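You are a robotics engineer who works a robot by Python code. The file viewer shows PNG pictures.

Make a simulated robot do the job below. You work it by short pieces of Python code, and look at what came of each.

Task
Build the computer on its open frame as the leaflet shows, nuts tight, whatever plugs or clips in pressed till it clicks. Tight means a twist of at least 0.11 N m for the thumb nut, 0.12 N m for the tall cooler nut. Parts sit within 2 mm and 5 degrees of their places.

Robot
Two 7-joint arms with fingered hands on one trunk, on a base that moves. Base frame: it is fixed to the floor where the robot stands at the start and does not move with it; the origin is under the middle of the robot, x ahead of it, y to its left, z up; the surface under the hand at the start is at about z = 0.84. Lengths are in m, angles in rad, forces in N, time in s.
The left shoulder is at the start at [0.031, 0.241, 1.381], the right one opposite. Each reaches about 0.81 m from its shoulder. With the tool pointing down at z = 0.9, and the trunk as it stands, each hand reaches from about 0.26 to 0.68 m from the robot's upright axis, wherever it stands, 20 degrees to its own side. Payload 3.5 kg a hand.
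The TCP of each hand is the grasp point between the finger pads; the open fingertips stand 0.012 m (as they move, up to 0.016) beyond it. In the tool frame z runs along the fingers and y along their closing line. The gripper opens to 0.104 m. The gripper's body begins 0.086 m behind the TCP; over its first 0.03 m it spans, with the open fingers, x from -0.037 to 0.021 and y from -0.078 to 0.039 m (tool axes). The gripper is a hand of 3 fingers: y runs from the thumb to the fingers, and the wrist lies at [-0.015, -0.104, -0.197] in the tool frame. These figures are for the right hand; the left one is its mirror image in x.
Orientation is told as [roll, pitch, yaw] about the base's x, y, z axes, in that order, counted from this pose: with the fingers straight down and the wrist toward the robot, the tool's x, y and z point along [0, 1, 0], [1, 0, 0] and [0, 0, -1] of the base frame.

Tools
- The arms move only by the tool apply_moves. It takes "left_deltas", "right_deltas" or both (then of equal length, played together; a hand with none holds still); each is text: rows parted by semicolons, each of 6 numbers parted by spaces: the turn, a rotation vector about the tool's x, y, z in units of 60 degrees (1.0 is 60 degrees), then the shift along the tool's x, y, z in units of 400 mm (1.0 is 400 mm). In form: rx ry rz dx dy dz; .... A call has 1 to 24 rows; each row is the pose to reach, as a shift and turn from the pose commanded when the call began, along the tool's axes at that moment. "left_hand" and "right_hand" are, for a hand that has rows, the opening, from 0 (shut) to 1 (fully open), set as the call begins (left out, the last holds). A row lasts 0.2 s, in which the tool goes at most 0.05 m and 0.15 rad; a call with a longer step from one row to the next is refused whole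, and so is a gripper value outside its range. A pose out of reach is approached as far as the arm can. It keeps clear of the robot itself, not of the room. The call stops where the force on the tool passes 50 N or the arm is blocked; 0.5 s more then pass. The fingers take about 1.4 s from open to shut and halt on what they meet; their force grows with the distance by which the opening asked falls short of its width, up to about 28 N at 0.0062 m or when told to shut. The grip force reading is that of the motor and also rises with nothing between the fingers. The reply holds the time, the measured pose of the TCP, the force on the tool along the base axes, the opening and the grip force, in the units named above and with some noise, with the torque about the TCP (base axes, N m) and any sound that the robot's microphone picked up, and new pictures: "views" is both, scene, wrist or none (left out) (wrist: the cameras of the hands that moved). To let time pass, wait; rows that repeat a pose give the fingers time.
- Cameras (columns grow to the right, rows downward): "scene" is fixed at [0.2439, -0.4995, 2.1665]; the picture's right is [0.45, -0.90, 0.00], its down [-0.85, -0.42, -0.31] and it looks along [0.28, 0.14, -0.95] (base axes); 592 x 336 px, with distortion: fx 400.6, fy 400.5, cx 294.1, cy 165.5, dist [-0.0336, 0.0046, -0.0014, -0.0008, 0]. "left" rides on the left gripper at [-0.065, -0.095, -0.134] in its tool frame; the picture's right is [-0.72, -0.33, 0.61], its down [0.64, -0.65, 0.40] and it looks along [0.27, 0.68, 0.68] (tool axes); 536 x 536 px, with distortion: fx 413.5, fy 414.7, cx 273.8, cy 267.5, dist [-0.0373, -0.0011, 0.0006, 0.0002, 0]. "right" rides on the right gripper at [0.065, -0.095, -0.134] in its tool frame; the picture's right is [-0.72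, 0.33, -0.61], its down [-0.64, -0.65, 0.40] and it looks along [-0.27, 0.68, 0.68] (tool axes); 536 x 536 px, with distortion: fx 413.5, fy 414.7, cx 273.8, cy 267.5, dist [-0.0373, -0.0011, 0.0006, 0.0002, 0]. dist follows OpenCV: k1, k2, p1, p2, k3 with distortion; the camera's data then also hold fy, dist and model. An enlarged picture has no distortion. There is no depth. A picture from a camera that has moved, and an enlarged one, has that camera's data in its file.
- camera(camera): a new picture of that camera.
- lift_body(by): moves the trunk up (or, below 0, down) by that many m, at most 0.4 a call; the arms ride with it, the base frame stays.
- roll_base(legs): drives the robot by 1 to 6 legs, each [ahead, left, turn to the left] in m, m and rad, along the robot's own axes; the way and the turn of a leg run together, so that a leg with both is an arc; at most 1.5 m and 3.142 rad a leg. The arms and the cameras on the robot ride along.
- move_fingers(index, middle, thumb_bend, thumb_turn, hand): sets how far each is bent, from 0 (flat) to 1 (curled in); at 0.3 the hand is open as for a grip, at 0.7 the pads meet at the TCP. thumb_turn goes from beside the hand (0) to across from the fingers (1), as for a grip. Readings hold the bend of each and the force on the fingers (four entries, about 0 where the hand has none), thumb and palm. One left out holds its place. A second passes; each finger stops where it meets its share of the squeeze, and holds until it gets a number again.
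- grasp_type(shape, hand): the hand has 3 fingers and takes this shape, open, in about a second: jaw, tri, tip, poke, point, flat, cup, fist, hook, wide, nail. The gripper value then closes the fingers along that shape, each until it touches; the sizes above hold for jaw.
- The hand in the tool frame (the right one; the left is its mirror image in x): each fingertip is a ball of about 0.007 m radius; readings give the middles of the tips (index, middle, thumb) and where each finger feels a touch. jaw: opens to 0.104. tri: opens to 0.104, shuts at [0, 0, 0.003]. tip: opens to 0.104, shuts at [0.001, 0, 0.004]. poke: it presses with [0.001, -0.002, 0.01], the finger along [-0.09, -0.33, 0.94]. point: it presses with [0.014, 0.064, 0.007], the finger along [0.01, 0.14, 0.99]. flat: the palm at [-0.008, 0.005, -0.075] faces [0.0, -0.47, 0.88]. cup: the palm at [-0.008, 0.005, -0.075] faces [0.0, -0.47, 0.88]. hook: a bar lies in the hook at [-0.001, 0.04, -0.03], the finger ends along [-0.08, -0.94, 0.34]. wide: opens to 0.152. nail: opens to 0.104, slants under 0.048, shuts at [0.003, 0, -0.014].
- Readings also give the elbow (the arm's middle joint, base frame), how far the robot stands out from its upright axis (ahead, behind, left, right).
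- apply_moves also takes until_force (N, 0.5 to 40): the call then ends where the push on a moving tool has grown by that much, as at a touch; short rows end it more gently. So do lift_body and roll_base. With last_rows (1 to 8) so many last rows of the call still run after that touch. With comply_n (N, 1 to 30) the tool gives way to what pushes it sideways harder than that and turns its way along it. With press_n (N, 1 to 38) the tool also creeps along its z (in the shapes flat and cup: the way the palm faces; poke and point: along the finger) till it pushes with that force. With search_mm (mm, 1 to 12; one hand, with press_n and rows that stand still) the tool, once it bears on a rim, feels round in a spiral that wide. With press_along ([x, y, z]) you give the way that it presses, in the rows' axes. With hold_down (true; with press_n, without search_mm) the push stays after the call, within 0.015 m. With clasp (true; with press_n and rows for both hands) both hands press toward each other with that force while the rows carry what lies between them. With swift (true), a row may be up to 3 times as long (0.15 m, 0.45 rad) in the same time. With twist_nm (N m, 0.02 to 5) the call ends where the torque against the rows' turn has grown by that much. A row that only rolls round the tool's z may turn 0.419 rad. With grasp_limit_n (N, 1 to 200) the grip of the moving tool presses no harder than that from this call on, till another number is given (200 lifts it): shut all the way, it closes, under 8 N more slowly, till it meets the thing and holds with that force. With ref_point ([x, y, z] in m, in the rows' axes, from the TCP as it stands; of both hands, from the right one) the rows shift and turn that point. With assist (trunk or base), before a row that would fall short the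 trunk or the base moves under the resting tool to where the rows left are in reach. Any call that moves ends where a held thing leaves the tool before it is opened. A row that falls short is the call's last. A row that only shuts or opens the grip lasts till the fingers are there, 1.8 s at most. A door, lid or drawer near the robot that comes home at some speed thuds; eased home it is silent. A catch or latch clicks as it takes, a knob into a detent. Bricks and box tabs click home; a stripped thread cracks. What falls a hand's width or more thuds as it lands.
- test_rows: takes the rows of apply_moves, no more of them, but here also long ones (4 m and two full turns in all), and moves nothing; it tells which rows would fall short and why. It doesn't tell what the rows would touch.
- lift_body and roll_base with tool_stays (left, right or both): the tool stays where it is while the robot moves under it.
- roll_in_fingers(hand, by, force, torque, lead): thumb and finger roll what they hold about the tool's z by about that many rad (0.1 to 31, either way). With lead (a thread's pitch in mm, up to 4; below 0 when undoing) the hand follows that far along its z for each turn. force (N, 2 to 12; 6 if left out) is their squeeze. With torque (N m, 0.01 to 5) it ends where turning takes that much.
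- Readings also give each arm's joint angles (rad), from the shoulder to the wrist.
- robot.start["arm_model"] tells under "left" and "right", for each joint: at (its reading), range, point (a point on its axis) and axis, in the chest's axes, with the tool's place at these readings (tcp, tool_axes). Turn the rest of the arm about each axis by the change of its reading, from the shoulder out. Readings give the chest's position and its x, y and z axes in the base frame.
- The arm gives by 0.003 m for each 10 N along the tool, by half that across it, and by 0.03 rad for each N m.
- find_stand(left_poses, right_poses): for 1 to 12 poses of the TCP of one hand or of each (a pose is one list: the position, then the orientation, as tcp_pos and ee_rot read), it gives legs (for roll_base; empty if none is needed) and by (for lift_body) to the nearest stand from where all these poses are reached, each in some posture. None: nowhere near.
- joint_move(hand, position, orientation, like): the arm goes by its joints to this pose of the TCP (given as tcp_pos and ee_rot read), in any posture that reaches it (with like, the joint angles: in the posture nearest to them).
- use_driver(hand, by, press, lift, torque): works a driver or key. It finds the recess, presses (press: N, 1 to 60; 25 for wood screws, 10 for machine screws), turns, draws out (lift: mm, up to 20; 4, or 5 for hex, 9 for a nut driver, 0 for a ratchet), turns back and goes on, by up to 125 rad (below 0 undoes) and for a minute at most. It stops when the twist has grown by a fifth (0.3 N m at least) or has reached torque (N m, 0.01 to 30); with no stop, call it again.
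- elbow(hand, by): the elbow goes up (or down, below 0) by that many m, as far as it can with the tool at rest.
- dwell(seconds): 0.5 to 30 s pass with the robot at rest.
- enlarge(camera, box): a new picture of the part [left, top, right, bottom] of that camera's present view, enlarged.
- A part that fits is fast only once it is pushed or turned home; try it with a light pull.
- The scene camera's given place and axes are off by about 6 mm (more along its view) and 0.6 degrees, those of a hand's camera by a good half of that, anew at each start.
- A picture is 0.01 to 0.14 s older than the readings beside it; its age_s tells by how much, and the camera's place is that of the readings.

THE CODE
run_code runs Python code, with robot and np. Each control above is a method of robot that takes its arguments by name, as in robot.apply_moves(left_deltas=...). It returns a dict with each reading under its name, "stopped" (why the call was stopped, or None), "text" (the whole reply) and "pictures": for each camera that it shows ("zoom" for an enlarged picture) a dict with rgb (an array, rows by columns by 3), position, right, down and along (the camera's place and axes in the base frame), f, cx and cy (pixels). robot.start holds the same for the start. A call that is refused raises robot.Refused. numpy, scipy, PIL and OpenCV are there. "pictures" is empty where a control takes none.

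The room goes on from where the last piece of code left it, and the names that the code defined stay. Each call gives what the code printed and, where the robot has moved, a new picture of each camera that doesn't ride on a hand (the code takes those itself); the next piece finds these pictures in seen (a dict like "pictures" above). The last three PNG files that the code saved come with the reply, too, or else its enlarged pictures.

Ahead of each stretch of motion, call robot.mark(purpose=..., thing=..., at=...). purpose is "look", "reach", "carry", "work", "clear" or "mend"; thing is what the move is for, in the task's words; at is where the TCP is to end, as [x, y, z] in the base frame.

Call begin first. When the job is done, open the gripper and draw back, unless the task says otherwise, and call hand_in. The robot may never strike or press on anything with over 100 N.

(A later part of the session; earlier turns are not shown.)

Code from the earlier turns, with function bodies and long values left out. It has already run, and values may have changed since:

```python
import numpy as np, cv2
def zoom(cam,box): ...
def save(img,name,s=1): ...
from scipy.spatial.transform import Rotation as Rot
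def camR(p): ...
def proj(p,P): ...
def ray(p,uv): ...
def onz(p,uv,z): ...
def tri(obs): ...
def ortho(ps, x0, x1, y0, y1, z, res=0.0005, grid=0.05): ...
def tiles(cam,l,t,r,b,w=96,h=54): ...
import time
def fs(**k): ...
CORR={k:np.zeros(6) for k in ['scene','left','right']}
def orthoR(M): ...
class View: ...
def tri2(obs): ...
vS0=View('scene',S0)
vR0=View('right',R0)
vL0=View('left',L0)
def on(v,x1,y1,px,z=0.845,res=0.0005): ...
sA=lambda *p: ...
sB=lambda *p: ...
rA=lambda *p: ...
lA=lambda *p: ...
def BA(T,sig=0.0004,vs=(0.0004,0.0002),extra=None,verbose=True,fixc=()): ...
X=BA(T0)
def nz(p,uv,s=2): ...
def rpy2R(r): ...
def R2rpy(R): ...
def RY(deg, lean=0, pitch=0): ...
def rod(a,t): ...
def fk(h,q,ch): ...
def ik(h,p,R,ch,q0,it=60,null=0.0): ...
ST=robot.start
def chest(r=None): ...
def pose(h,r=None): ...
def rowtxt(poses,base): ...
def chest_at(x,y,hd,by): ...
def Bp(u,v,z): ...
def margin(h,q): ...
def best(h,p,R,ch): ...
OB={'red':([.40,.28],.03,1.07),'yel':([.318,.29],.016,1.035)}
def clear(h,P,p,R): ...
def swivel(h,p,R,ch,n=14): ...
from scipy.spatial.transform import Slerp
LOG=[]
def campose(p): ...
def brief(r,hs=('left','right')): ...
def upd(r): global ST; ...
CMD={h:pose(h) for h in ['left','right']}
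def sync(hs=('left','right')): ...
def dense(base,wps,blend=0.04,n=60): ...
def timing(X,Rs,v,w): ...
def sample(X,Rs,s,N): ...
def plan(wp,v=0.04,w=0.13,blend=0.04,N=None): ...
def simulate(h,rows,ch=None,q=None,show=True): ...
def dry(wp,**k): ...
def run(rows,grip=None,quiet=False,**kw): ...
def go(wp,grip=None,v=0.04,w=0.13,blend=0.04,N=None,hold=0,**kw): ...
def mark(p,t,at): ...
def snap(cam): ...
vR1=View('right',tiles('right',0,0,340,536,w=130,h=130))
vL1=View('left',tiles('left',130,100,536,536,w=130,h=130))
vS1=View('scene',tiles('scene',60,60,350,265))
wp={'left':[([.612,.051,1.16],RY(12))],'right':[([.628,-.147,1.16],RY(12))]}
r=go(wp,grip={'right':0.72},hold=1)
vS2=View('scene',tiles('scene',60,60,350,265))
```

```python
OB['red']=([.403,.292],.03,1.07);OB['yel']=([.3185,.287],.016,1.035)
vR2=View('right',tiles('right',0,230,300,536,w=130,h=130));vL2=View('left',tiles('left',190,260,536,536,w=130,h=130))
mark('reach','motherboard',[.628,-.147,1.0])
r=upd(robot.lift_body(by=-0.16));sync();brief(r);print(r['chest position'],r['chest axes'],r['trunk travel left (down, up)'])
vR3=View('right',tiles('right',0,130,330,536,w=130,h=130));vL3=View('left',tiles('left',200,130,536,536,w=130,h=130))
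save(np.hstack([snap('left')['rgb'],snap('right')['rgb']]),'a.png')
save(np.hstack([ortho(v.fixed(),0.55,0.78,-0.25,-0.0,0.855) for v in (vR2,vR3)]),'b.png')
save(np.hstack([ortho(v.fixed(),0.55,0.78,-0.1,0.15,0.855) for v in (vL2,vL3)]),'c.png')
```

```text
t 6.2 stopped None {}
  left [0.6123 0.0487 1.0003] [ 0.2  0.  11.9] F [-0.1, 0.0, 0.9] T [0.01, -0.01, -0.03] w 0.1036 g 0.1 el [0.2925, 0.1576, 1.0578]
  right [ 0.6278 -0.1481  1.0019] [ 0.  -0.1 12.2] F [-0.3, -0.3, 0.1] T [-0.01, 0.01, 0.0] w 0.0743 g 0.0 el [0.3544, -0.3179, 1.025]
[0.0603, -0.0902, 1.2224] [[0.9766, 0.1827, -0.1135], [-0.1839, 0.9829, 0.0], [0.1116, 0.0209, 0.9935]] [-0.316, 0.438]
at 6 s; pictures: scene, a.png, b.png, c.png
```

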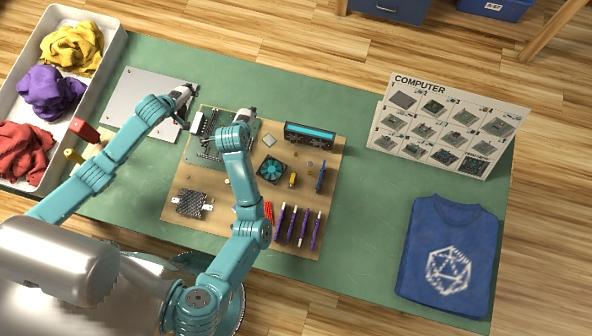

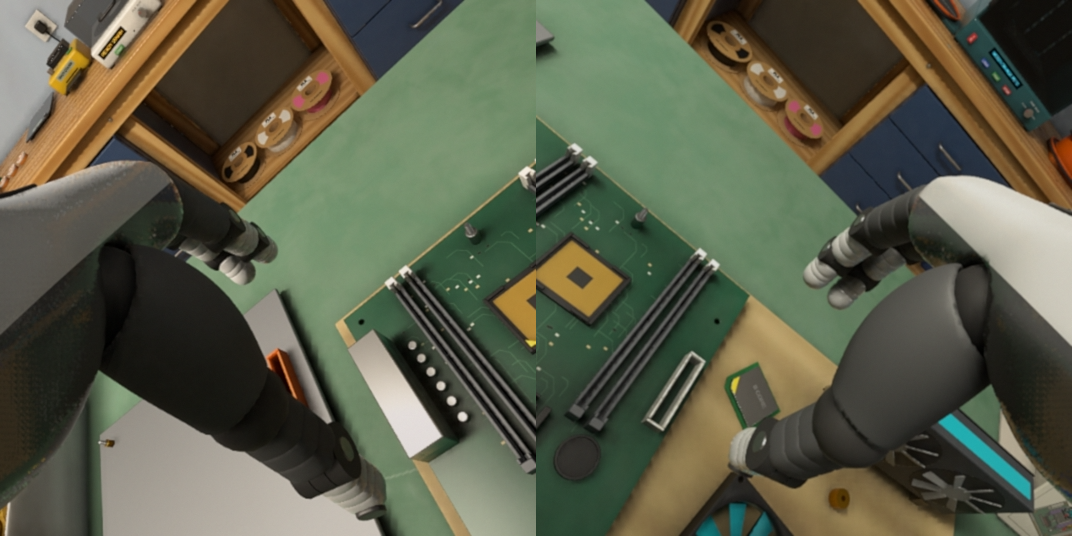

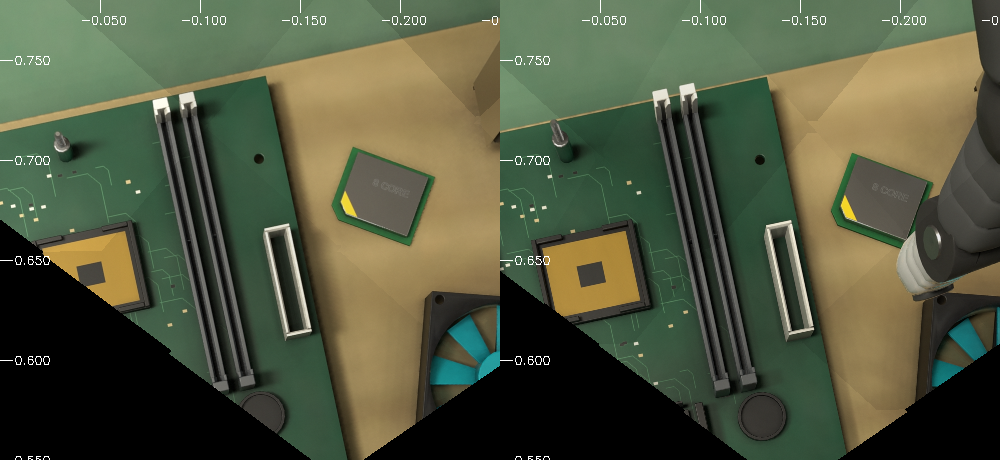

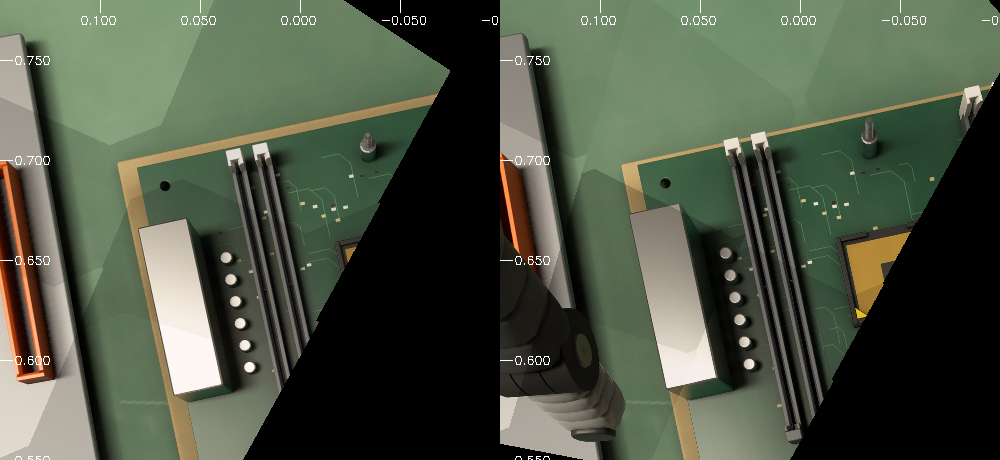

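```python
def patch(v,X,half,res,ang=0.0,color=False):
    n=int(round(half/res));g=np.arange(-n,n+1)*res
    A,Bb=np.meshgrid(-g,-g,indexing='ij');c,s=np.cos(ang),np.sin(ang)
    P=np.stack([X[0]+c*A-s*Bb,X[1]+s*A+c*Bb,np.full_like(A,X[2])],-1)
    best=None
    for p in v.fixed():
        uv=proj(p,P[::n,::n]);h,w=p['rgb'].shape[:2]
        m=min(uv[...,0].min(),w-1-uv[...,0].max(),uv[...,1].min(),h-1-uv[...,1].max())
        if best is None or m>best[0]: best=(m,p)
    if best[0]<-1: return None
    p=best[1];uv=proj(p,P).astype(np.float32)
    im=cv2.remap(np.ascontiguousarray(p['rgb']),uv[...,0],uv[...,1],cv2.INTER_CUBIC,borderMode=cv2.BORDER_REPLICATE)
    return im if color else cv2.GaussianBlur(im.astype(np.float32).mean(2),(0,0),0.0003/res)
def ncc(t,im):
    m=cv2.matchTemplate(im,t,cv2.TM_CCOEFF_NORMED);i,j=np.unravel_index(m.argmax(),m.shape)
    if not(0<i<m.shape[0]-1 and 0<j<m.shape[1]-1): return 0,0,0
    di=.5*(m[i-1,j]-m[i+1,j])/(m[i-1,j]-2*m[i,j]+m[i+1,j]);dj=.5*(m[i,j-1]-m[i,j+1])/(m[i,j-1]-2*m[i,j]+m[i,j+1])
    return m[i,j],i+di-(m.shape[0]-1)/2,j+dj-(m.shape[1]-1)/2
def track(X,ref,views,half=0.003,search=0.002,res=0.000125,thr=0.85):
    X=np.array(X,float);t=patch(ref,X,half,res)
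    if t is None: return []
    o=[(ref,ref.nrm(X))]
    for v in views:
        if v is ref: continue
        im=patch(v,X,half+search,res)
        if im is None: continue
        s,di,dj=ncc(t,im)
        if s>thr: o.append((v,v.nrm(X+[-di*res,-dj*res,0])))
    return o
def specks(v,x0,x1,y0,y1,z):
    res=0.00025;im=ortho(v.fixed(),x0,x1,y0,y1,z,res,0).astype(np.float32)
    g=im[...,0];bg=cv2.medianBlur(g.astype(np.uint8),31).astype(np.float32);grn=cv2.medianBlur(im[...,1].astype(np.uint8),31)-bg
    n,lab,st,c=cv2.connectedComponentsWithStats(((g-bg>70)&(grn>20)).astype(np.uint8))
    return [np.array([x1-c[i][1]*res,y1-c[i][0]*res,z]) for i in range(1,n) if 35<st[i,4]<130 and max(st[i,2:4])<17]
ALL=[vS0,vS1,vR0,vR1,vR2,vR3,vL0,vL1,vL2,vL3]
pts=[]
for v in [vR3,vL3,vR1,vR0,vL0]:
    for x in specks(v,.48,.74,-.18,.08,.855):
        if all(np.linalg.norm(x-y)>0.003 for y,_ in pts): pts.append((x,v))
T={}
for i,(x,v) in enumerate(pts):
    o=track(x,v,ALL)
    if len(o)>=4: T['s%d'%i]=o
for k,half in [('hTR',.004),('hBR',.004),('hTL',.004),('sock',.009),('nut1',.005),('fan1',.004),('fan2',.004),('fan3',.004),('fan4',.004),('coin',.011),('nut2',.004),('nut3',.004),('nut4',.004),('ymark',.004),('scr',.006),('fTR',.004),('fBR',.004)]:
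    o=track(X[k],vS1 if k!='nut4' else vS0,ALL,half=half,thr=.8)
    print(k,len(o),end='; ')
    if len(o)>=3: T[k]=o
print(len(pts),len(T))
def flat(C,XX,V):
    z=np.array([x[2] for k,x in XX.items() if k[0]=='s' and k[1].isdigit()]);return (z-z.mean())/0.0002
X1=BA(T,sig=0.00015,vs=(0.001,0.0004),extra=flat,verbose=False)
for k in X1:
    if not k[1].isdigit(): print(k,X1[k],np.round(tri2(T[k])[1]*1e3,2))
print('board z',np.mean([X1[k][2] for k in X1 if k[1].isdigit()]),'rms',np.sqrt(np.mean(np.concatenate([tri2(T[k])[1] for k in T])**2)))
for v in ALL[2:]: print(v.cam,np.round(v.d*1e3,2))
```

```text
hTR 7; hBR 4; hTL 6; sock 7; nut1 3; fan1 4; fan2 2; fan3 1; fan4 4; coin 2; nut2 4; nut3 4; nut4 2; ymark 2; scr 4; fTR 3; fBR 4; 50 33
scene [-1.96 -5.23 -1.15  3.34 -4.43  8.19] +- [1.84 2.13 1.62 2.76 2.61 2.72]
left [ 0.13  5.58  3.32 -0.42  2.39  1.59] +- [1.7  1.9  1.75 1.62 1.52 1.57]
right [ 1.47 -0.43  2.94 -0.1   0.21 -3.17] +- [1.47 1.74 1.59 1.56 1.53 1.61]
hTR [ 0.7008 -0.129   0.8543] [0.06 0.01 0.01 0.05 0.08 0.12 0.03]
hBR [ 0.5356 -0.1645  0.8539] [0.05 0.08 0.07 0.05]
hTL [0.6865 0.0695 0.8538] [0.15 0.19 0.04 0.04 0.02 0.07]
sock [ 0.641  -0.0453  0.8575] [0.04 0.01 0.01 0.01 0.01 0.01 0.04]
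nut1 [ 0.4854 -0.1372  0.8556] [0.07 0.07 0.01]
fan1 [ 0.6288 -0.219   0.8577] [0.2  0.11 0.16 0.09]
fan4 [ 0.552  -0.286   0.8577] [0.02 0.05 0.01 0.07]
nut2 [ 0.6782 -0.3019  0.8561] [0.03 0.07 0.06 0.03]
nut3 [ 0.64   -0.3749  0.8563] [0.03 0.03 0.06 0.11]
scr [0.4399 0.2156 0.836 ] [0.11 0.08 0.04 0.03]
fTR [0.7664 0.1445 0.8464] [0.17 0.11 0.09]
fBR [0.5259 0.1002 0.8477] [0.03 0.05 0.1  0.04]
board z 0.8545362561245679 rms 9.745472476012699e-05
right [-0.31  0.73  0.15 -0.24 -0.16  0.39]
right [-0.02 -0.72 -0.52  0.28 -0.03 -0.65]
right [ 0.27 -0.05 -0.03  0.11  0.06 -0.22]
right [ 0.16  0.01  0.58 -0.15  0.14  0.4 ]
left [ 0.03 -0.24  0.07  0.08 -0.05 -0.06]
left [-0.48  0.89  0.47 -0.2  -0.24  0.29]
left [-0.41 -0.19  0.04  0.05 -0.15 -0.29]
left [ 0.87 -0.12 -0.38  0.06  0.5   0.09]
at 6 s; pictures: none, as the robot has not moved
```

```python
class Fr:
    def __init__(s,c,a,z=0): s.c=np.array(c[:2],float);s.a=a;s.z=z
    def __call__(s,u,v,z=0):
        a=np.radians(s.a);u=np.asarray(u,float);v=np.asarray(v,float)
        return np.stack([s.c[0]+u*np.cos(a)-v*np.sin(a),s.c[1]+u*np.sin(a)+v*np.cos(a),s.z+z+0*u],-1)
    def inv(s,P):
        a=np.radians(s.a);d=np.asarray(P,float)[...,:2]-s.c
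        return np.stack([d[...,0]*np.cos(a)+d[...,1]*np.sin(a),-d[...,0]*np.sin(a)+d[...,1]*np.cos(a),np.asarray(P)[...,2]-s.z],-1)
def fview(v,F,u0,u1,v0,v1,z,res=0.2,tick=10,marks=(),gain=1.0):
    # all in mm in frame F; up=+u, left=+v
    H=int(round((u1-u0)/res));W=int(round((v1-v0)/res))
    U,V=np.meshgrid(u1-np.arange(H)*res,v1-np.arange(W)*res,indexing='ij');P=F(U/1e3,V/1e3,z/1e3)
    out=np.zeros((H,W,3),np.uint8);best=np.zeros((H,W))
    for p in v.fixed():
        uv=proj(p,P).astype(np.float32);h,w=p['rgb'].shape[:2]
        m=np.minimum(np.minimum(uv[...,0],w-1-uv[...,0]),np.minimum(uv[...,1],h-1-uv[...,1]));m=np.where(m>0,np.minimum(m,40)*p['f']+m,0)
        k=m>best
        if k.any(): im=cv2.remap(np.ascontiguousarray(p['rgb']),uv[...,0],uv[...,1],cv2.INTER_CUBIC);out[k]=im[k];best[k]=m[k]
    if gain!=1: out=(255*(out/255.)**(1/gain)).astype(np.uint8)
    if tick:
        for u in np.arange(np.ceil(u0/tick)*tick,u1,tick):
            r=int(round((u1-u)/res));cv2.line(out,(0,r),(8,r),(255,255,0),1);cv2.putText(out,'%g'%u,(10,r+4),0,0.35,(255,255,0),1)
        for w in np.arange(np.ceil(v0/tick)*tick,v1,tick):
            c=int(round((v1-w)/res));cv2.line(out,(c,0),(c,8),(255,255,0),1);cv2.putText(out,'%g'%w,(c-10,20),0,0.35,(255,255,0),1)
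    for m in marks:
        c=(int(round((v1-m[1])/res)),int(round((u1-m[0])/res)));cv2.drawMarker(out,c,(255,0,255),cv2.MARKER_CROSS,9,1)
        if len(m)==3: cv2.circle(out,c,int(round(m[2]/res)),(255,0,255),1)
        if len(m)==4: cv2.rectangle(out,(int(round((v1-m[1]-m[3])/res)),int(round((u1-m[0]-m[2])/res))),(int(round((v1-m[1]+m[3])/res)),int(round((u1-m[0]+m[2])/res))),(255,0,255),1)
    out[:,-1]=255
    return out
d=X1['hTR']-X1['hBR'];B0=Fr((X1['hTL']+X1['hBR'])/2,np.degrees(np.arctan2(d[1],d[0])),0.8545)
print(B0.c,B0.a,[B0.inv(X1[k])*1e3 for k in ['hTL','hTR','hBR','sock']])
save(np.hstack([fview(v,B0,-25,85,75,125,30) for v in (vL0,vL2,vL3,vS1)]),'a.png')
save(np.hstack([fview(v,B0,-35,45,-115,-80,12,res=0.125) for v in (vR0,vR2,vR3,vS1)]),'b.png')
def tipview(h,box,s=1):
    p=View(h,zoom(h,box)).fixed()[0];im=p['rgb'].copy();x,R=pose(h)
    c0,R0=campose(zoom(h,box));R=R0.T@MNT[h][1];x=c0-R@MNT[h][0]
    for t in ST[h+'_fingertips']:
        P=x+R@t;uv=proj(p,P);rr=0.007*p['f']/((P-p['position'])@p['along']);cv2.circle(im,tuple(int(a) for a in uv),int(rr),(255,0,255),1)
    return im
Mr=np.array([[-0.7184,0.3264,-0.6143],[-0.6418,-0.6522,0.4033],[-0.2688,0.6840,0.6782]])
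MNT={'right':(np.array([.0645,-.095,-.134]),orthoR(Mr)),'left':(np.array([-.0645,-.095,-.134]),orthoR(Mr*np.array([[1,-1,-1],[-1,1,1],[-1,1,1]])))}
for h in MNT:
    c,Rc=campose(snap(h));x,R=pose(h);print(R.T@(c-x),(Rc@R).ravel(),MNT[h][1].ravel())
save(np.vstack([np.hstack([tipview('right',[240,220,350,330]),tipview('right',[160,390,280,510])]),np.hstack([tipview('left',[195,200,305,310]),tipview('left',[300,420,410,530])])]),'c.png')
```

```text
[ 0.611  -0.0475] 12.124320363049314 [array([98.2987, 98.5172, -0.7106]), array([ 70.61  , -98.5172,  -0.2403]), array([-98.2987, -98.5172,  -0.5582]), array([29.7265, -4.1513,  2.9976])]
[ 0.0651 -0.094  -0.1335] [-0.7205  0.3236 -0.6133 -0.639  -0.6533  0.4061 -0.2693  0.6845  0.6774] [-0.7183  0.3266 -0.6143 -0.6417 -0.6523  0.4035 -0.2689  0.684   0.6781]
[-0.0635 -0.094  -0.1341] [-0.7202 -0.3272  0.6117  0.6405 -0.6525  0.405   0.2667  0.6834  0.6795] [-0.7183 -0.3266  0.6143  0.6417 -0.6523  0.4035  0.2689  0.684   0.6781]
at 6 s; pictures: a.png, b.png, c.png
```

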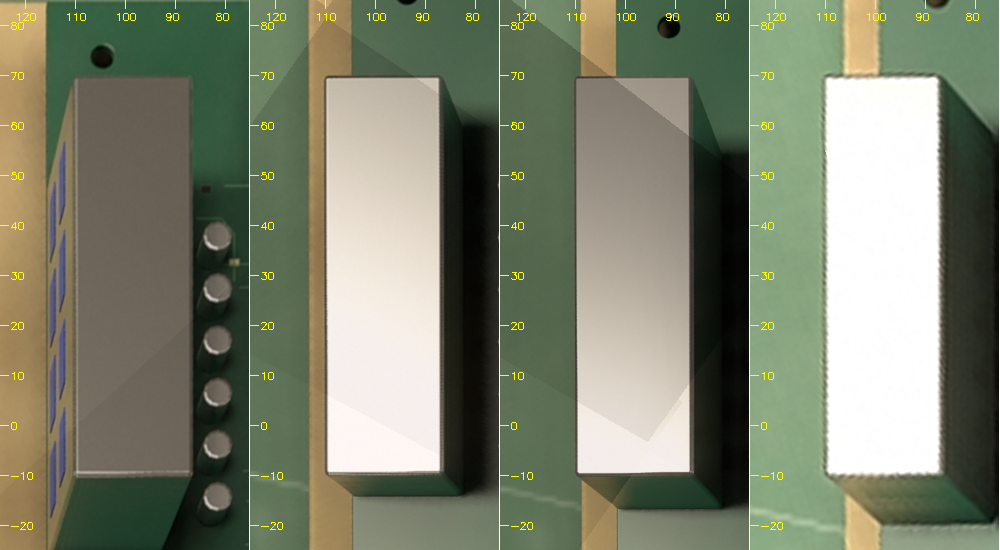

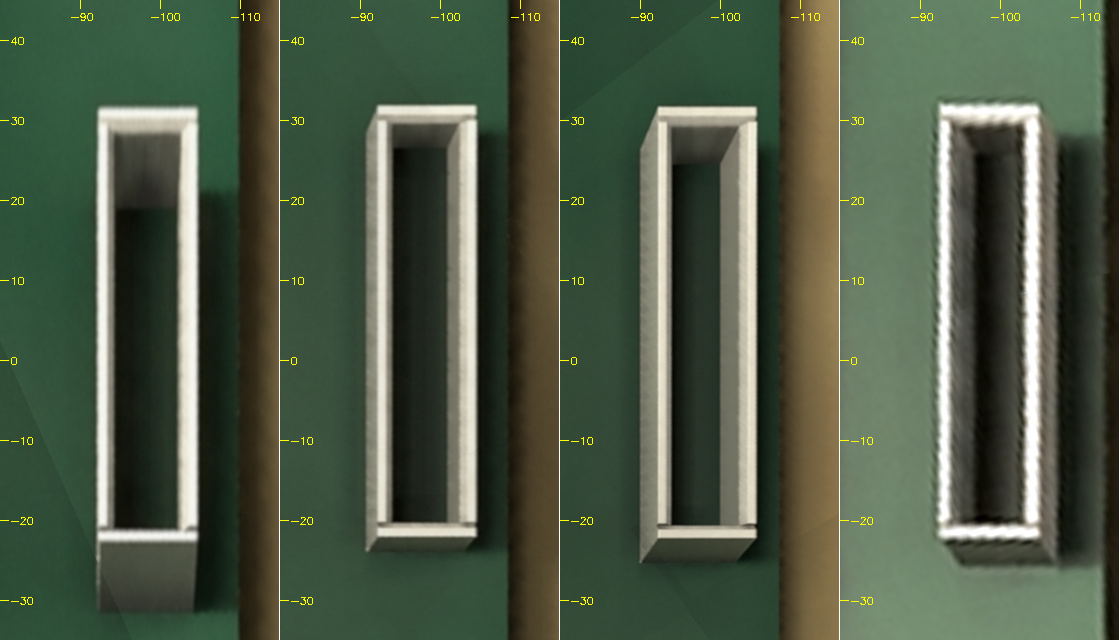

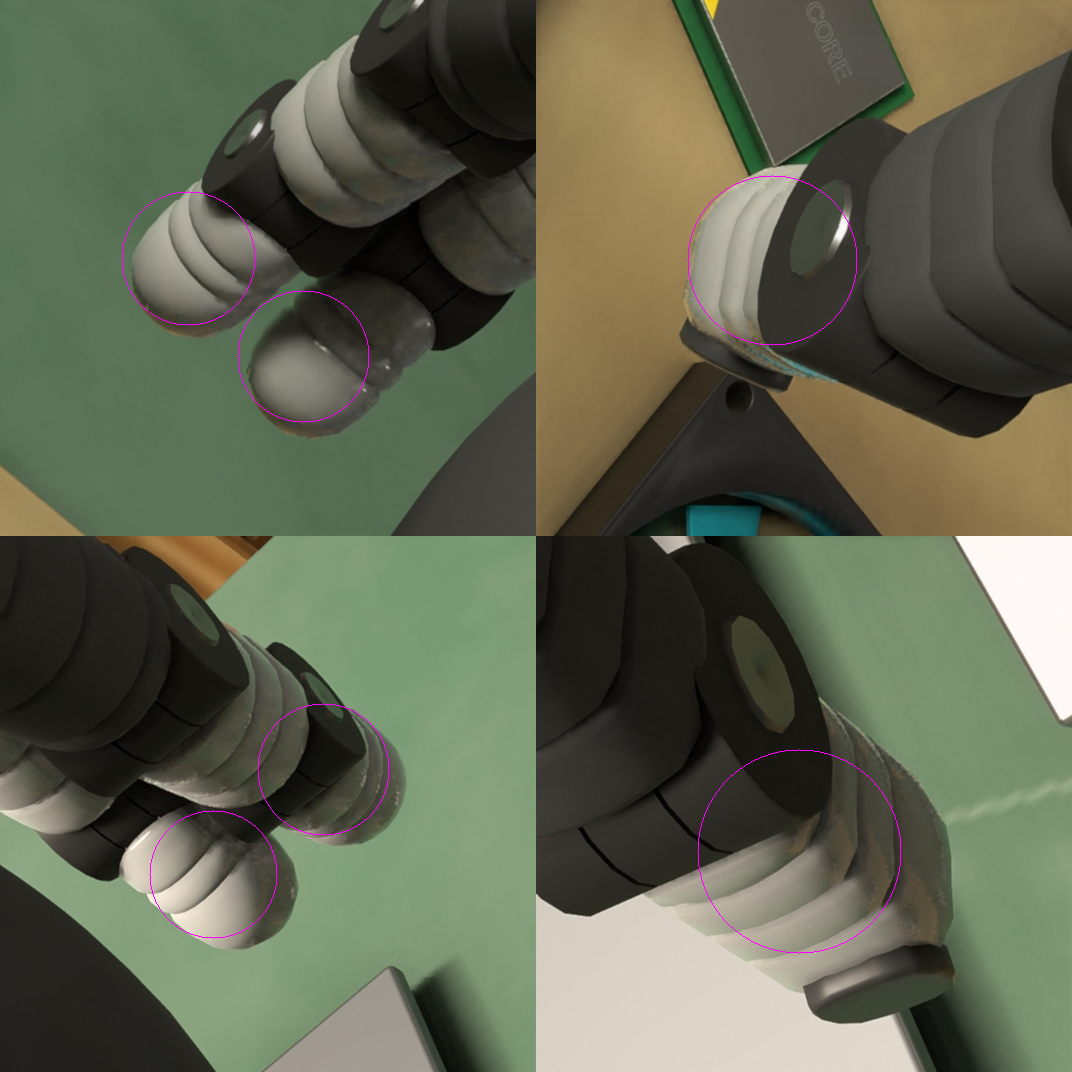

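```python
TIPOBS=[]
def addtip(h,box,i,uv,sg=0.0005):
    p=zoom(h,box);TIPOBS.append((h,np.array(ST[h+'_fingertips'][i]),nz(p,uv,1),sg))
addtip('right',[240,220,350,330],0,(197,270));addtip('right',[240,220,350,330],1,(314,371))
addtip('left',[195,200,305,310],0,(340,780-536));addtip('left',[195,200,305,310],1,(234,886-536))
def tipres(C):
    o=[]
    for h,t,n,sg in TIPOBS:
        q=Rot.from_rotvec(C[h][:3]).as_matrix()@(MNT[h][1]@(t-MNT[h][0])-C[h][3:]);o+=list((q[:2]-n*q[2])/sg)
    return np.array(o)
def ex1(C,XX,V): return np.r_[flat(C,XX,V),tipres(C)]
X1=BA(T,sig=0.00015,vs=(0.001,0.0004),extra=ex1,verbose=False);print(tipres(CORR))
zb=np.mean([X1[k][2] for k in X1 if k[1].isdigit()])
d=X1['hTR']-X1['hBR'];B0=Fr((X1['hTL']+X1['hBR'])/2,np.degrees(np.arctan2(d[1],d[0])),zb)
print(B0.c,B0.a,zb,[B0.inv(X1[k])*1e3 for k in ['hTL','hTR','hBR','sock']],X1['scr'],X1['fTR'],X1['fBR'])
gL=B0(.030,.098-.0026,.021);gR=B0(.0048,-.0985+.0025,.0045+.0085)
print(gL,gR)
wp={'left':[(gL,RY(B0.a))],'right':[(gR,RY(B0.a))]}
dry(wp,v=0.03)
```

```text
scene [-3.11 -4.45 -2.26  3.15 -4.23  9.76] +- [1.75 2.   1.45 2.69 2.39 1.94]
left [ 1.11  5.31  1.52 -2.32  1.33  2.32] +- [1.66 1.79 1.54 0.53 0.5  0.97]
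right [ 1.22 -0.49  1.52 -0.82 -1.18 -2.78] +- [1.43 1.68 1.4  0.49 0.44 1.08]
[-0.4191  0.5546 -0.7636 -0.1364  0.1124 -0.5982 -0.8319 -0.6486]
[ 0.612  -0.0459] 12.08057764266984 0.8550822899991382 [array([98.2495, 98.4648, -0.685 ]), array([ 70.5149, -98.4648,  -0.3624]), array([-98.2495, -98.4648,  -0.7694]), array([29.6637, -4.1945,  2.9813])] [0.4413 0.2178 0.8356] [0.7676 0.146  0.8467] [0.5271 0.1018 0.8482]
[0.6213 0.0536 0.8761] [ 0.6368 -0.1388  0.8681]
left rows 6 err 0.0000 margin 0.33 clear 0.063 yel row 1 elbow [0.2643 0.157  1.0214] q [ 0.89 -0.06 -0.64  1.19  0.02 -1.34  0.66]
right rows 6 err 0.0000 margin 0.31 clear 0.088 tab row 5 elbow [ 0.3145 -0.3235  0.9845] q [ 0.7   0.16 -0.43  1.49  0.13 -1.36  0.39]
every row is in reach
at 6 s; pictures: scene, 308_zoom.png, 309_zoom.png, 310_zoom.png
```

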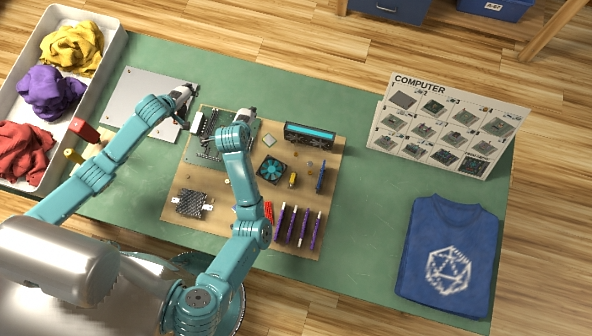

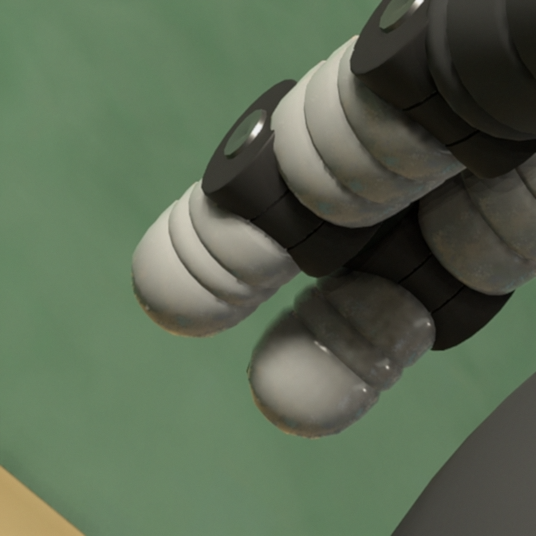

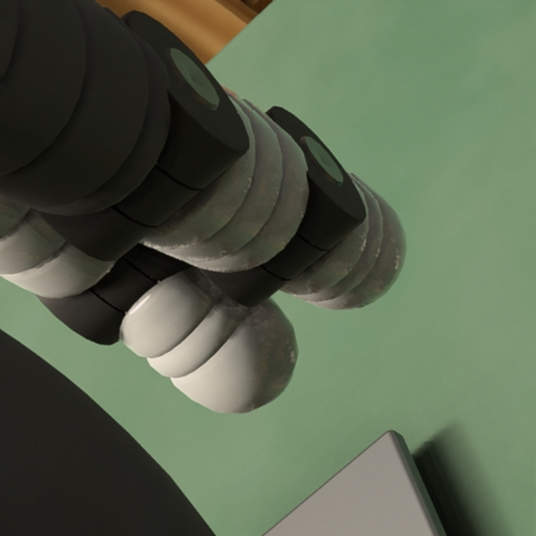

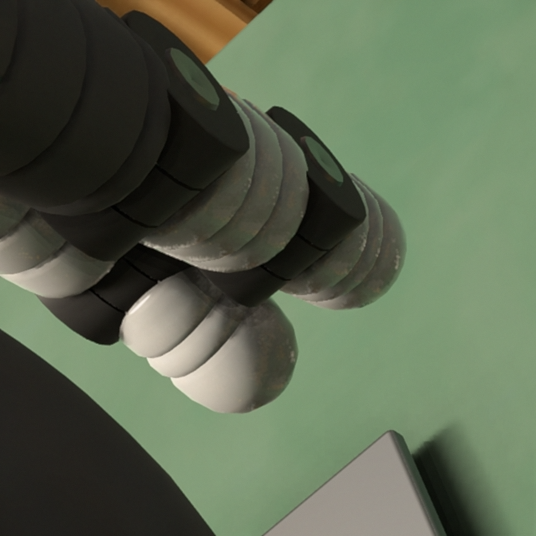

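```python
import copy
sv={k:v.copy() for k,v in CORR.items()};sd=[v.d.copy() for v in ALL]
X2=BA(T,sig=0.00015,vs=(0.00005,0.00003),extra=ex1,verbose=False)
print('rms',np.sqrt(np.mean(np.concatenate([tri2(T[k])[1] for k in T])**2)))
for v in ALL[2:]: print(v.cam,np.round(v.d*1e3,2))
for k in sv: CORR[k]=sv[k]
for v,d_ in zip(ALL,sd): v.d=d_
print('rms',np.sqrt(np.mean(np.concatenate([tri2(T[k])[1] for k in T])**2)))
for v in ALL[2:]: print(v.cam,np.round(v.d*1e3,2))
```

```text
scene [-4.06 -8.04 -0.57 -0.54 -1.5   4.11] +- [1.65 1.55 0.45 2.13 2.32 1.19]
left [-3.4   4.23  5.77 -1.82  3.79 -0.16] +- [0.42 0.4  0.47 0.31 0.28 0.48]
right [ 0.13 -0.88  2.99  1.29  0.34 -5.79] +- [0.36 0.4  0.34 0.28 0.25 0.46]
rms 0.0002152198434998664
right [ 0.01  0.13  0.05 -0.09  0.02 -0.03]
right [-0.05 -0.16 -0.07  0.11 -0.05  0.03]
right [ 0.03  0.03  0.01 -0.02  0.02 -0.02]
right [ 0.02 -0.02  0.01  0.02  0.02  0.01]
left [ 0.02 -0.04 -0.01  0.03  0.02 -0.01]
left [-0.01  0.04  0.01 -0.03 -0.01  0.01]
left [-0.04 -0.01  0.02  0.01 -0.03 -0.  ]
left [ 0.03  0.   -0.01 -0.    0.04 -0.  ]
rms 9.757343538030778e-05
right [-0.29  1.04  0.11 -0.32 -0.23  0.33]
right [-0.08 -0.77 -0.56  0.32 -0.1  -0.57]
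right [ 0.34 -0.46  0.05  0.28  0.1  -0.22]
right [-0.06 -0.34  0.53  0.08  0.07  0.37]
left [ 0.27 -0.17 -0.01  0.01  0.1  -0.15]
left [-0.49  0.96  0.61 -0.16 -0.24  0.37]
left [-0.39 -0.44  0.07  0.14 -0.14 -0.24]
left [ 1.22 -0.33 -0.54  0.17  0.71  0.11]
at 6 s; pictures: none, as the robot has not moved
```

```python
def est(h):
    c,Rc=campose(snap(h));R2=Rc.T@MNT[h][1];x2=c-R2@MNT[h][0];x1,R1=pose(h)
    R=orthoR(R1+R2);return (x1+(c-R@MNT[h][0]))/2,R
def err(h,tg):
    x,R=est(h);e=np.r_[x-tg[0],Rot.from_matrix(R@tg[1].T).as_rotvec()];print('  err',h,np.round(e*1e3,1));return e
for h in ['left','right']: CMD[h]=est(h)
gR=B0(.0048,-.0985+.0025,.0145)
mark('reach','motherboard',gR)
up=np.array([0,0,.012])
r=go({'left':[(gL+[0,0,.05],RY(B0.a)),(gL+up,RY(B0.a))],'right':[(gR+[0,0,.05],RY(B0.a)),(gR+up,RY(B0.a))]},v=0.03,hold=1)
for h in CMD: err(h,CMD[h])
save(np.hstack([snap('left')['rgb'],snap('right')['rgb']]),'a.png')
```

```text
t 8.0 stopped None {}
  left [0.6193 0.0557 0.8849] [-0.1  0.  11.9] F [0.5, 0.4, -0.4] T [-0.02, -0.02, 0.02] w 0.1036 g 0.2 el [0.2694, 0.1729, 1.0272]
  right [ 0.6355 -0.1392  0.8799] [ 0.   0.1 12.2] F [0.4, -0.5, 0.2] T [-0.01, -0.02, -0.01] w 0.0744 g 0.1 el [0.3259, -0.3429, 0.9935]
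  err left [-2.1  2.  -3.2 -2.7 -0.5 -2.6]
  err right [-1.4 -0.  -1.7  1.3  2.7  1.1]
at 8 s; pictures: scene, a.png
```

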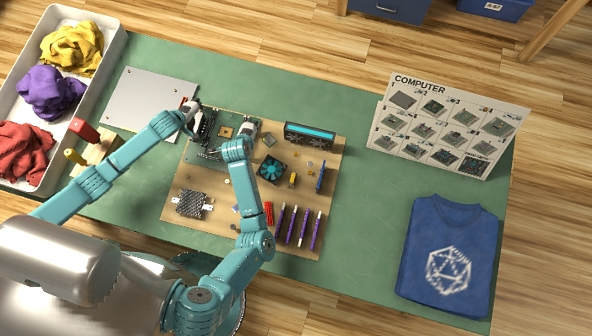

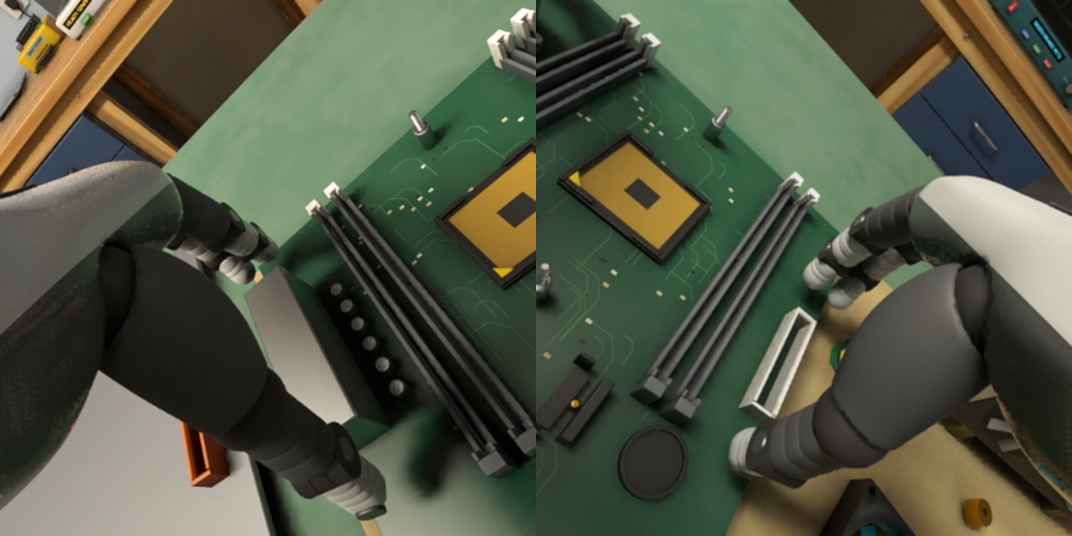

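```python
vR4=View('right',tiles('right',0,0,320,536,w=170,h=170));vL4=View('left',tiles('left',230,0,536,536,w=170,h=170))
def retrack(T,XX,views,ref,halfs={}):
    for k in T:
        if k[1].isdigit() or k in halfs:
            refv=[v for v,n in T[k] if v.cam!='scene'][-1]
            o=track(XX[k],refv,views,half=halfs.get(k,.003),search=.003)
            T[k]=T[k]+o[1:]
retrack(T,X1,[vR4,vL4],None,{'hTR':.004,'hTL':.004,'sock':.009,'nut2':.004})
ALL+=[vR4,vL4]
print([sum(v is w for k in T for w,n in T[k]) for v in ALL])
X1=BA(T,sig=0.00015,vs=(0.001,0.0004),extra=ex1,verbose=False);print(tipres(CORR),vR4.d*1e3,vL4.d*1e3)
zb=np.mean([X1[k][2] for k in X1 if k[1].isdigit()])
d=X1['hTR']-X1['hBR'];B0=Fr((X1['hTL']+X1['hBR'])/2,np.degrees(np.arctan2(d[1],d[0])),zb)
print(B0.c,B0.a,zb,[B0.inv(X1[k])*1e3 for k in ['hTL','hTR','hBR','sock']])
gL=B0(.030,.098-.0026,.020);gR=B0(.0048,-.0985+.0025,.014)
for h in CMD: CMD[h]=est(h)
r=go({'left':[(gL,RY(B0.a))],'right':[(gR,RY(B0.a))]},v=0.006,hold=1,until_force=4)
for h,g in [('left',gL),('right',gR)]: err(h,(g,RY(B0.a)))
```

```text
[33, 33, 28, 27, 12, 17, 18, 5, 10, 10, 18, 11]
scene [-2.77 -2.98 -2.24  4.08 -4.4  12.62] +- [1.69 1.84 1.42 2.51 2.33 1.73]
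left [ 2.4   4.75  0.8  -2.44  1.04  1.94] +- [1.48 1.44 1.45 0.46 0.46 0.86]
right [ 1.77  0.98  1.66 -0.56 -1.29 -2.78] +- [1.31 1.35 1.34 0.43 0.41 0.94]
[-0.3384  0.549  -0.672  -0.1405  0.127  -0.5326 -0.768  -0.6213] [ 0.487  -0.6208  0.1206  0.1056  0.0203  0.7079] [-0.0885  0.2708 -0.2618 -0.1047 -0.1475  0.1652]
[ 0.6109 -0.0459] 12.110141150919667 0.8561114098801402 [array([98.0286, 98.2216, -0.7257]), array([ 70.2522, -98.2216,  -0.4151]), array([-98.0286, -98.2216,  -0.7163]), array([29.5697, -4.1791,  2.9667])]
t 9.1 stopped None {}
  left [0.6218 0.0525 0.8775] [-0.1  0.1 12.5] F [0.1, 0.3, -0.5] T [-0.01, -0.05, -0.05] w 0.1036 g 0.0 el [0.2676, 0.167, 1.0247]
  right [ 0.638  -0.1391  0.8701] [ 0.   0.1 12.2] F [-0.4, 0.1, -0.4] T [0.01, 0.0, -0.03] w 0.0744 g 0.2 el [0.3258, -0.3418, 0.9896]
  err left [ 1.6 -0.8  1.3 -2.8  1.7  7.3]
  err right [ 0.9 -0.2  0.6  0.   1.7 -0.2]
at 9 s; pictures: scene, 334_zoom.png, 335_zoom.png, 336_zoom.png
```

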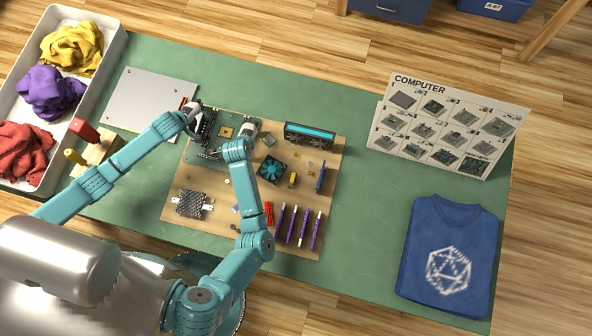

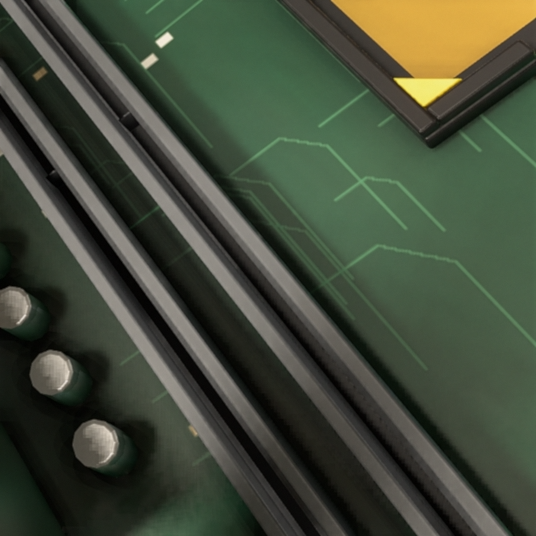

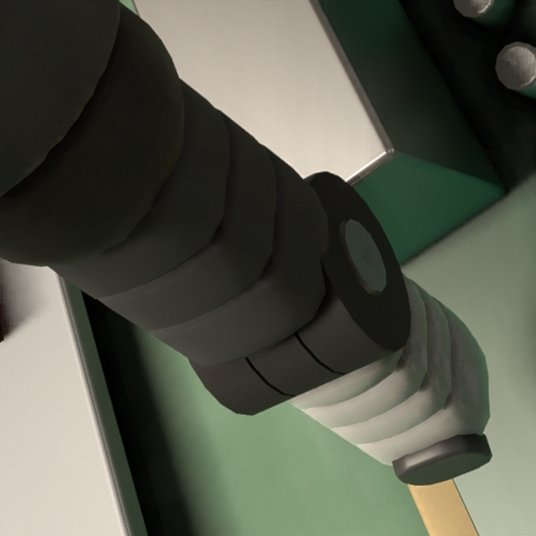

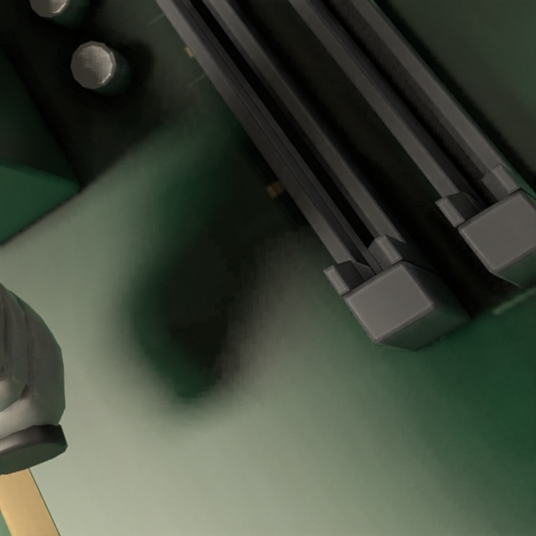

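```python
r=run({h:[CMD[h]] for h in CMD},grip={'left':0,'right':0},grasp_limit_n=18)
for h in CMD: print(r[h+'_fingertips'],r[h+'_finger forces'],{k:v for k,v in r.items() if k.startswith(h) and 'touch' in k})
print(r['text'][-600:])
save(np.hstack([snap('left')['rgb'],snap('right')['rgb']]),'a.png')
```

```text
t 10.6 stopped None {}
  left [0.6215 0.0523 0.8778] [-0.1  0.1 12.4] F [-1.0, -0.6, -0.9] T [0.02, -0.04, 0.02] w 0.0762 g 17.7 el [0.2676, 0.167, 1.0247]
  right [ 0.6377 -0.1395  0.8701] [ 0.   0.1 12.1] F [-0.2, -1.2, -0.7] T [-0.01, 0.0, 0.01] w 0.0483 g 18.2 el [0.3258, -0.3418, 0.9896]
[[-0.0061, 0.0442, 0.004], [0.0109, 0.0437, 0.0039], [0.0001, -0.0466, 0.0032]] [6.6, 3.1, 0.0, 0.0, 10.4, 0.0] {'left_touch': [[-0.0062, 0.0387, 0.0036], [0.0116, 0.0388, 0.0042], [0.0002, -0.0414, 0.0029]]}
[[0.0055, 0.0299, 0.004], [-0.0118, 0.0285, 0.0034], [0.0003, -0.0334, 0.0031]] [4.7, 1.3, 0.0, 0.0, 6.1, 0.0] {'right_touch': [[0.0053, 0.0246, 0.0036], [-0.0062, 0.0251, 0.0037], [-0.0001, -0.0281, 0.0026]]}
0031]]
right_touch: [[0.0053, 0.0246, 0.0036], [-0.0062, 0.0251, 0.0037], [-0.0001, -0.0281, 0.0026]]
right_joint angles: [0.737, 0.23, -0.518, 1.503, 0.206, -1.365, 0.473]
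right_elbow: [0.3258, -0.3418, 0.9896]
left joints allow a turn about the tool's z of: [1.396, -0.873]
right joints allow a turn about the tool's z of: [1.571, -1.571]
trunk travel left (down, up): [-0.316, 0.438]
robot x, y, heading: [0.0177, -0.0953, 0.181]
stands out: [0.69, 0.24, 0.304, 0.365]
chest position: [0.0628, -0.09, 1.2219]
chest axes: [[0.9764, 0.1827, -0.115], [-0.1839, 0.9829, 0.0], [0.1131, 0.0211, 0.9934]]
at 11 s; pictures: scene, a.png
```

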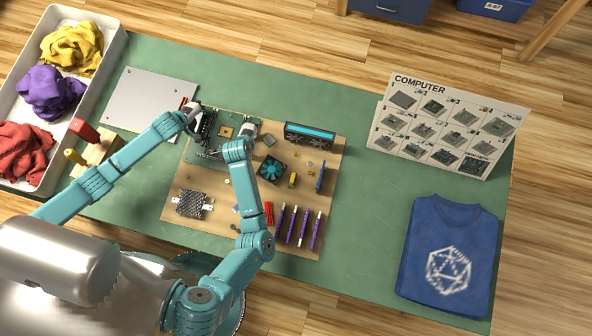

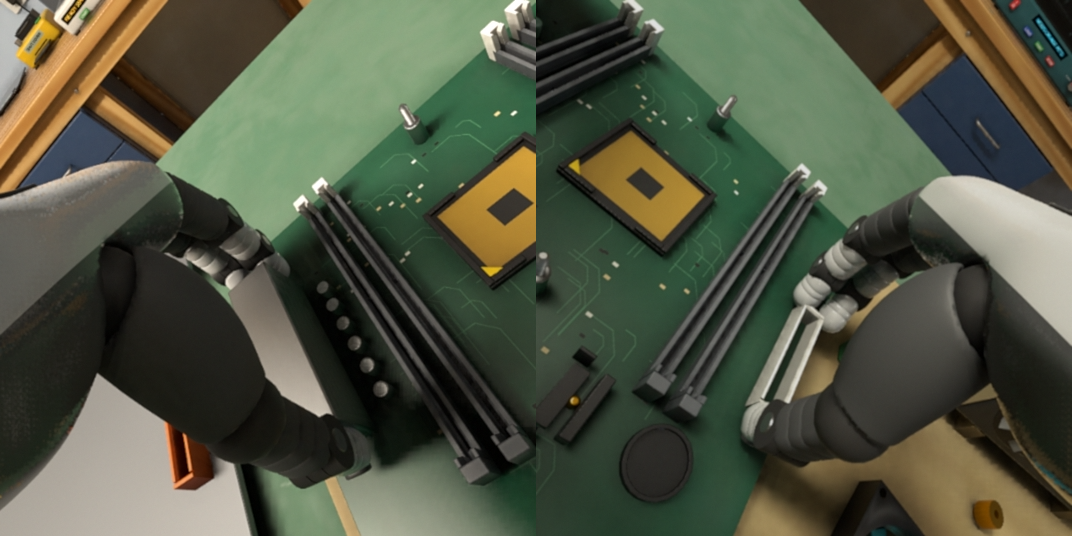

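```python
SPK={k:B0.inv(X1[k]) for k in X1 if k[1].isdigit()}
for k in SPK: SPK[k][2]=0
SPREF={k:[(v,n) for v,n in T[k] if v.cam!='scene'] for k in SPK}
mark('carry','motherboard',Bp(.0048,-.096,.873))
r=go({h:[(CMD[h][0]+[0,0,.03],CMD[h][1])] for h in CMD},grip={'left':0,'right':0},grasp_limit_n=26,v=0.008,hold=2)
for h in CMD: print(r[h+'_fingertips'],r[h+'_finger forces'],r.get(h+'_touch'))
save(np.hstack([snap('left')['rgb'],snap('right')['rgb']]),'a.png')
```

```text
t 12.6 stopped None {}
  left [0.6235 0.0519 0.9077] [-0.1  0.2 13.3] F [2.4, 2.1, -3.1] T [0.03, 0.08, 0.52] w 0.0745 g 26.6 el [0.2793, 0.1711, 1.0354]
  right [ 0.6357 -0.1406  0.899 ] [-0.1  0.  12.1] F [-2.5, -1.8, -1.5] T [0.05, -0.11, -0.06] w 0.0168 g 26.0 el [0.3324, -0.34, 0.9978]
[[-0.0059, 0.044, 0.0039], [0.012, 0.0443, 0.004], [-0.0035, -0.0438, 0.0036]] [18.2, 8.1, 0.0, 0.1, 23.9, 0.1] [[-0.005, 0.0397, 0.0044], [0.0109, 0.0401, 0.0042], [-0.0029, -0.0396, 0.0026]]
[[0.005, 0.0068, 0.001], [-0.0124, 0.0188, 0.005], [-0.0042, -0.0152, 0.0011]] [16.5, 16.8, 0.1, 0.1, 19.3, 0.0] [[0.0027, 0.0069, 0.0043], [-0.0098, 0.0182, 0.0065], [-0.0028, -0.0103, 0.0011]]
at 13 s; pictures: scene, a.png
```

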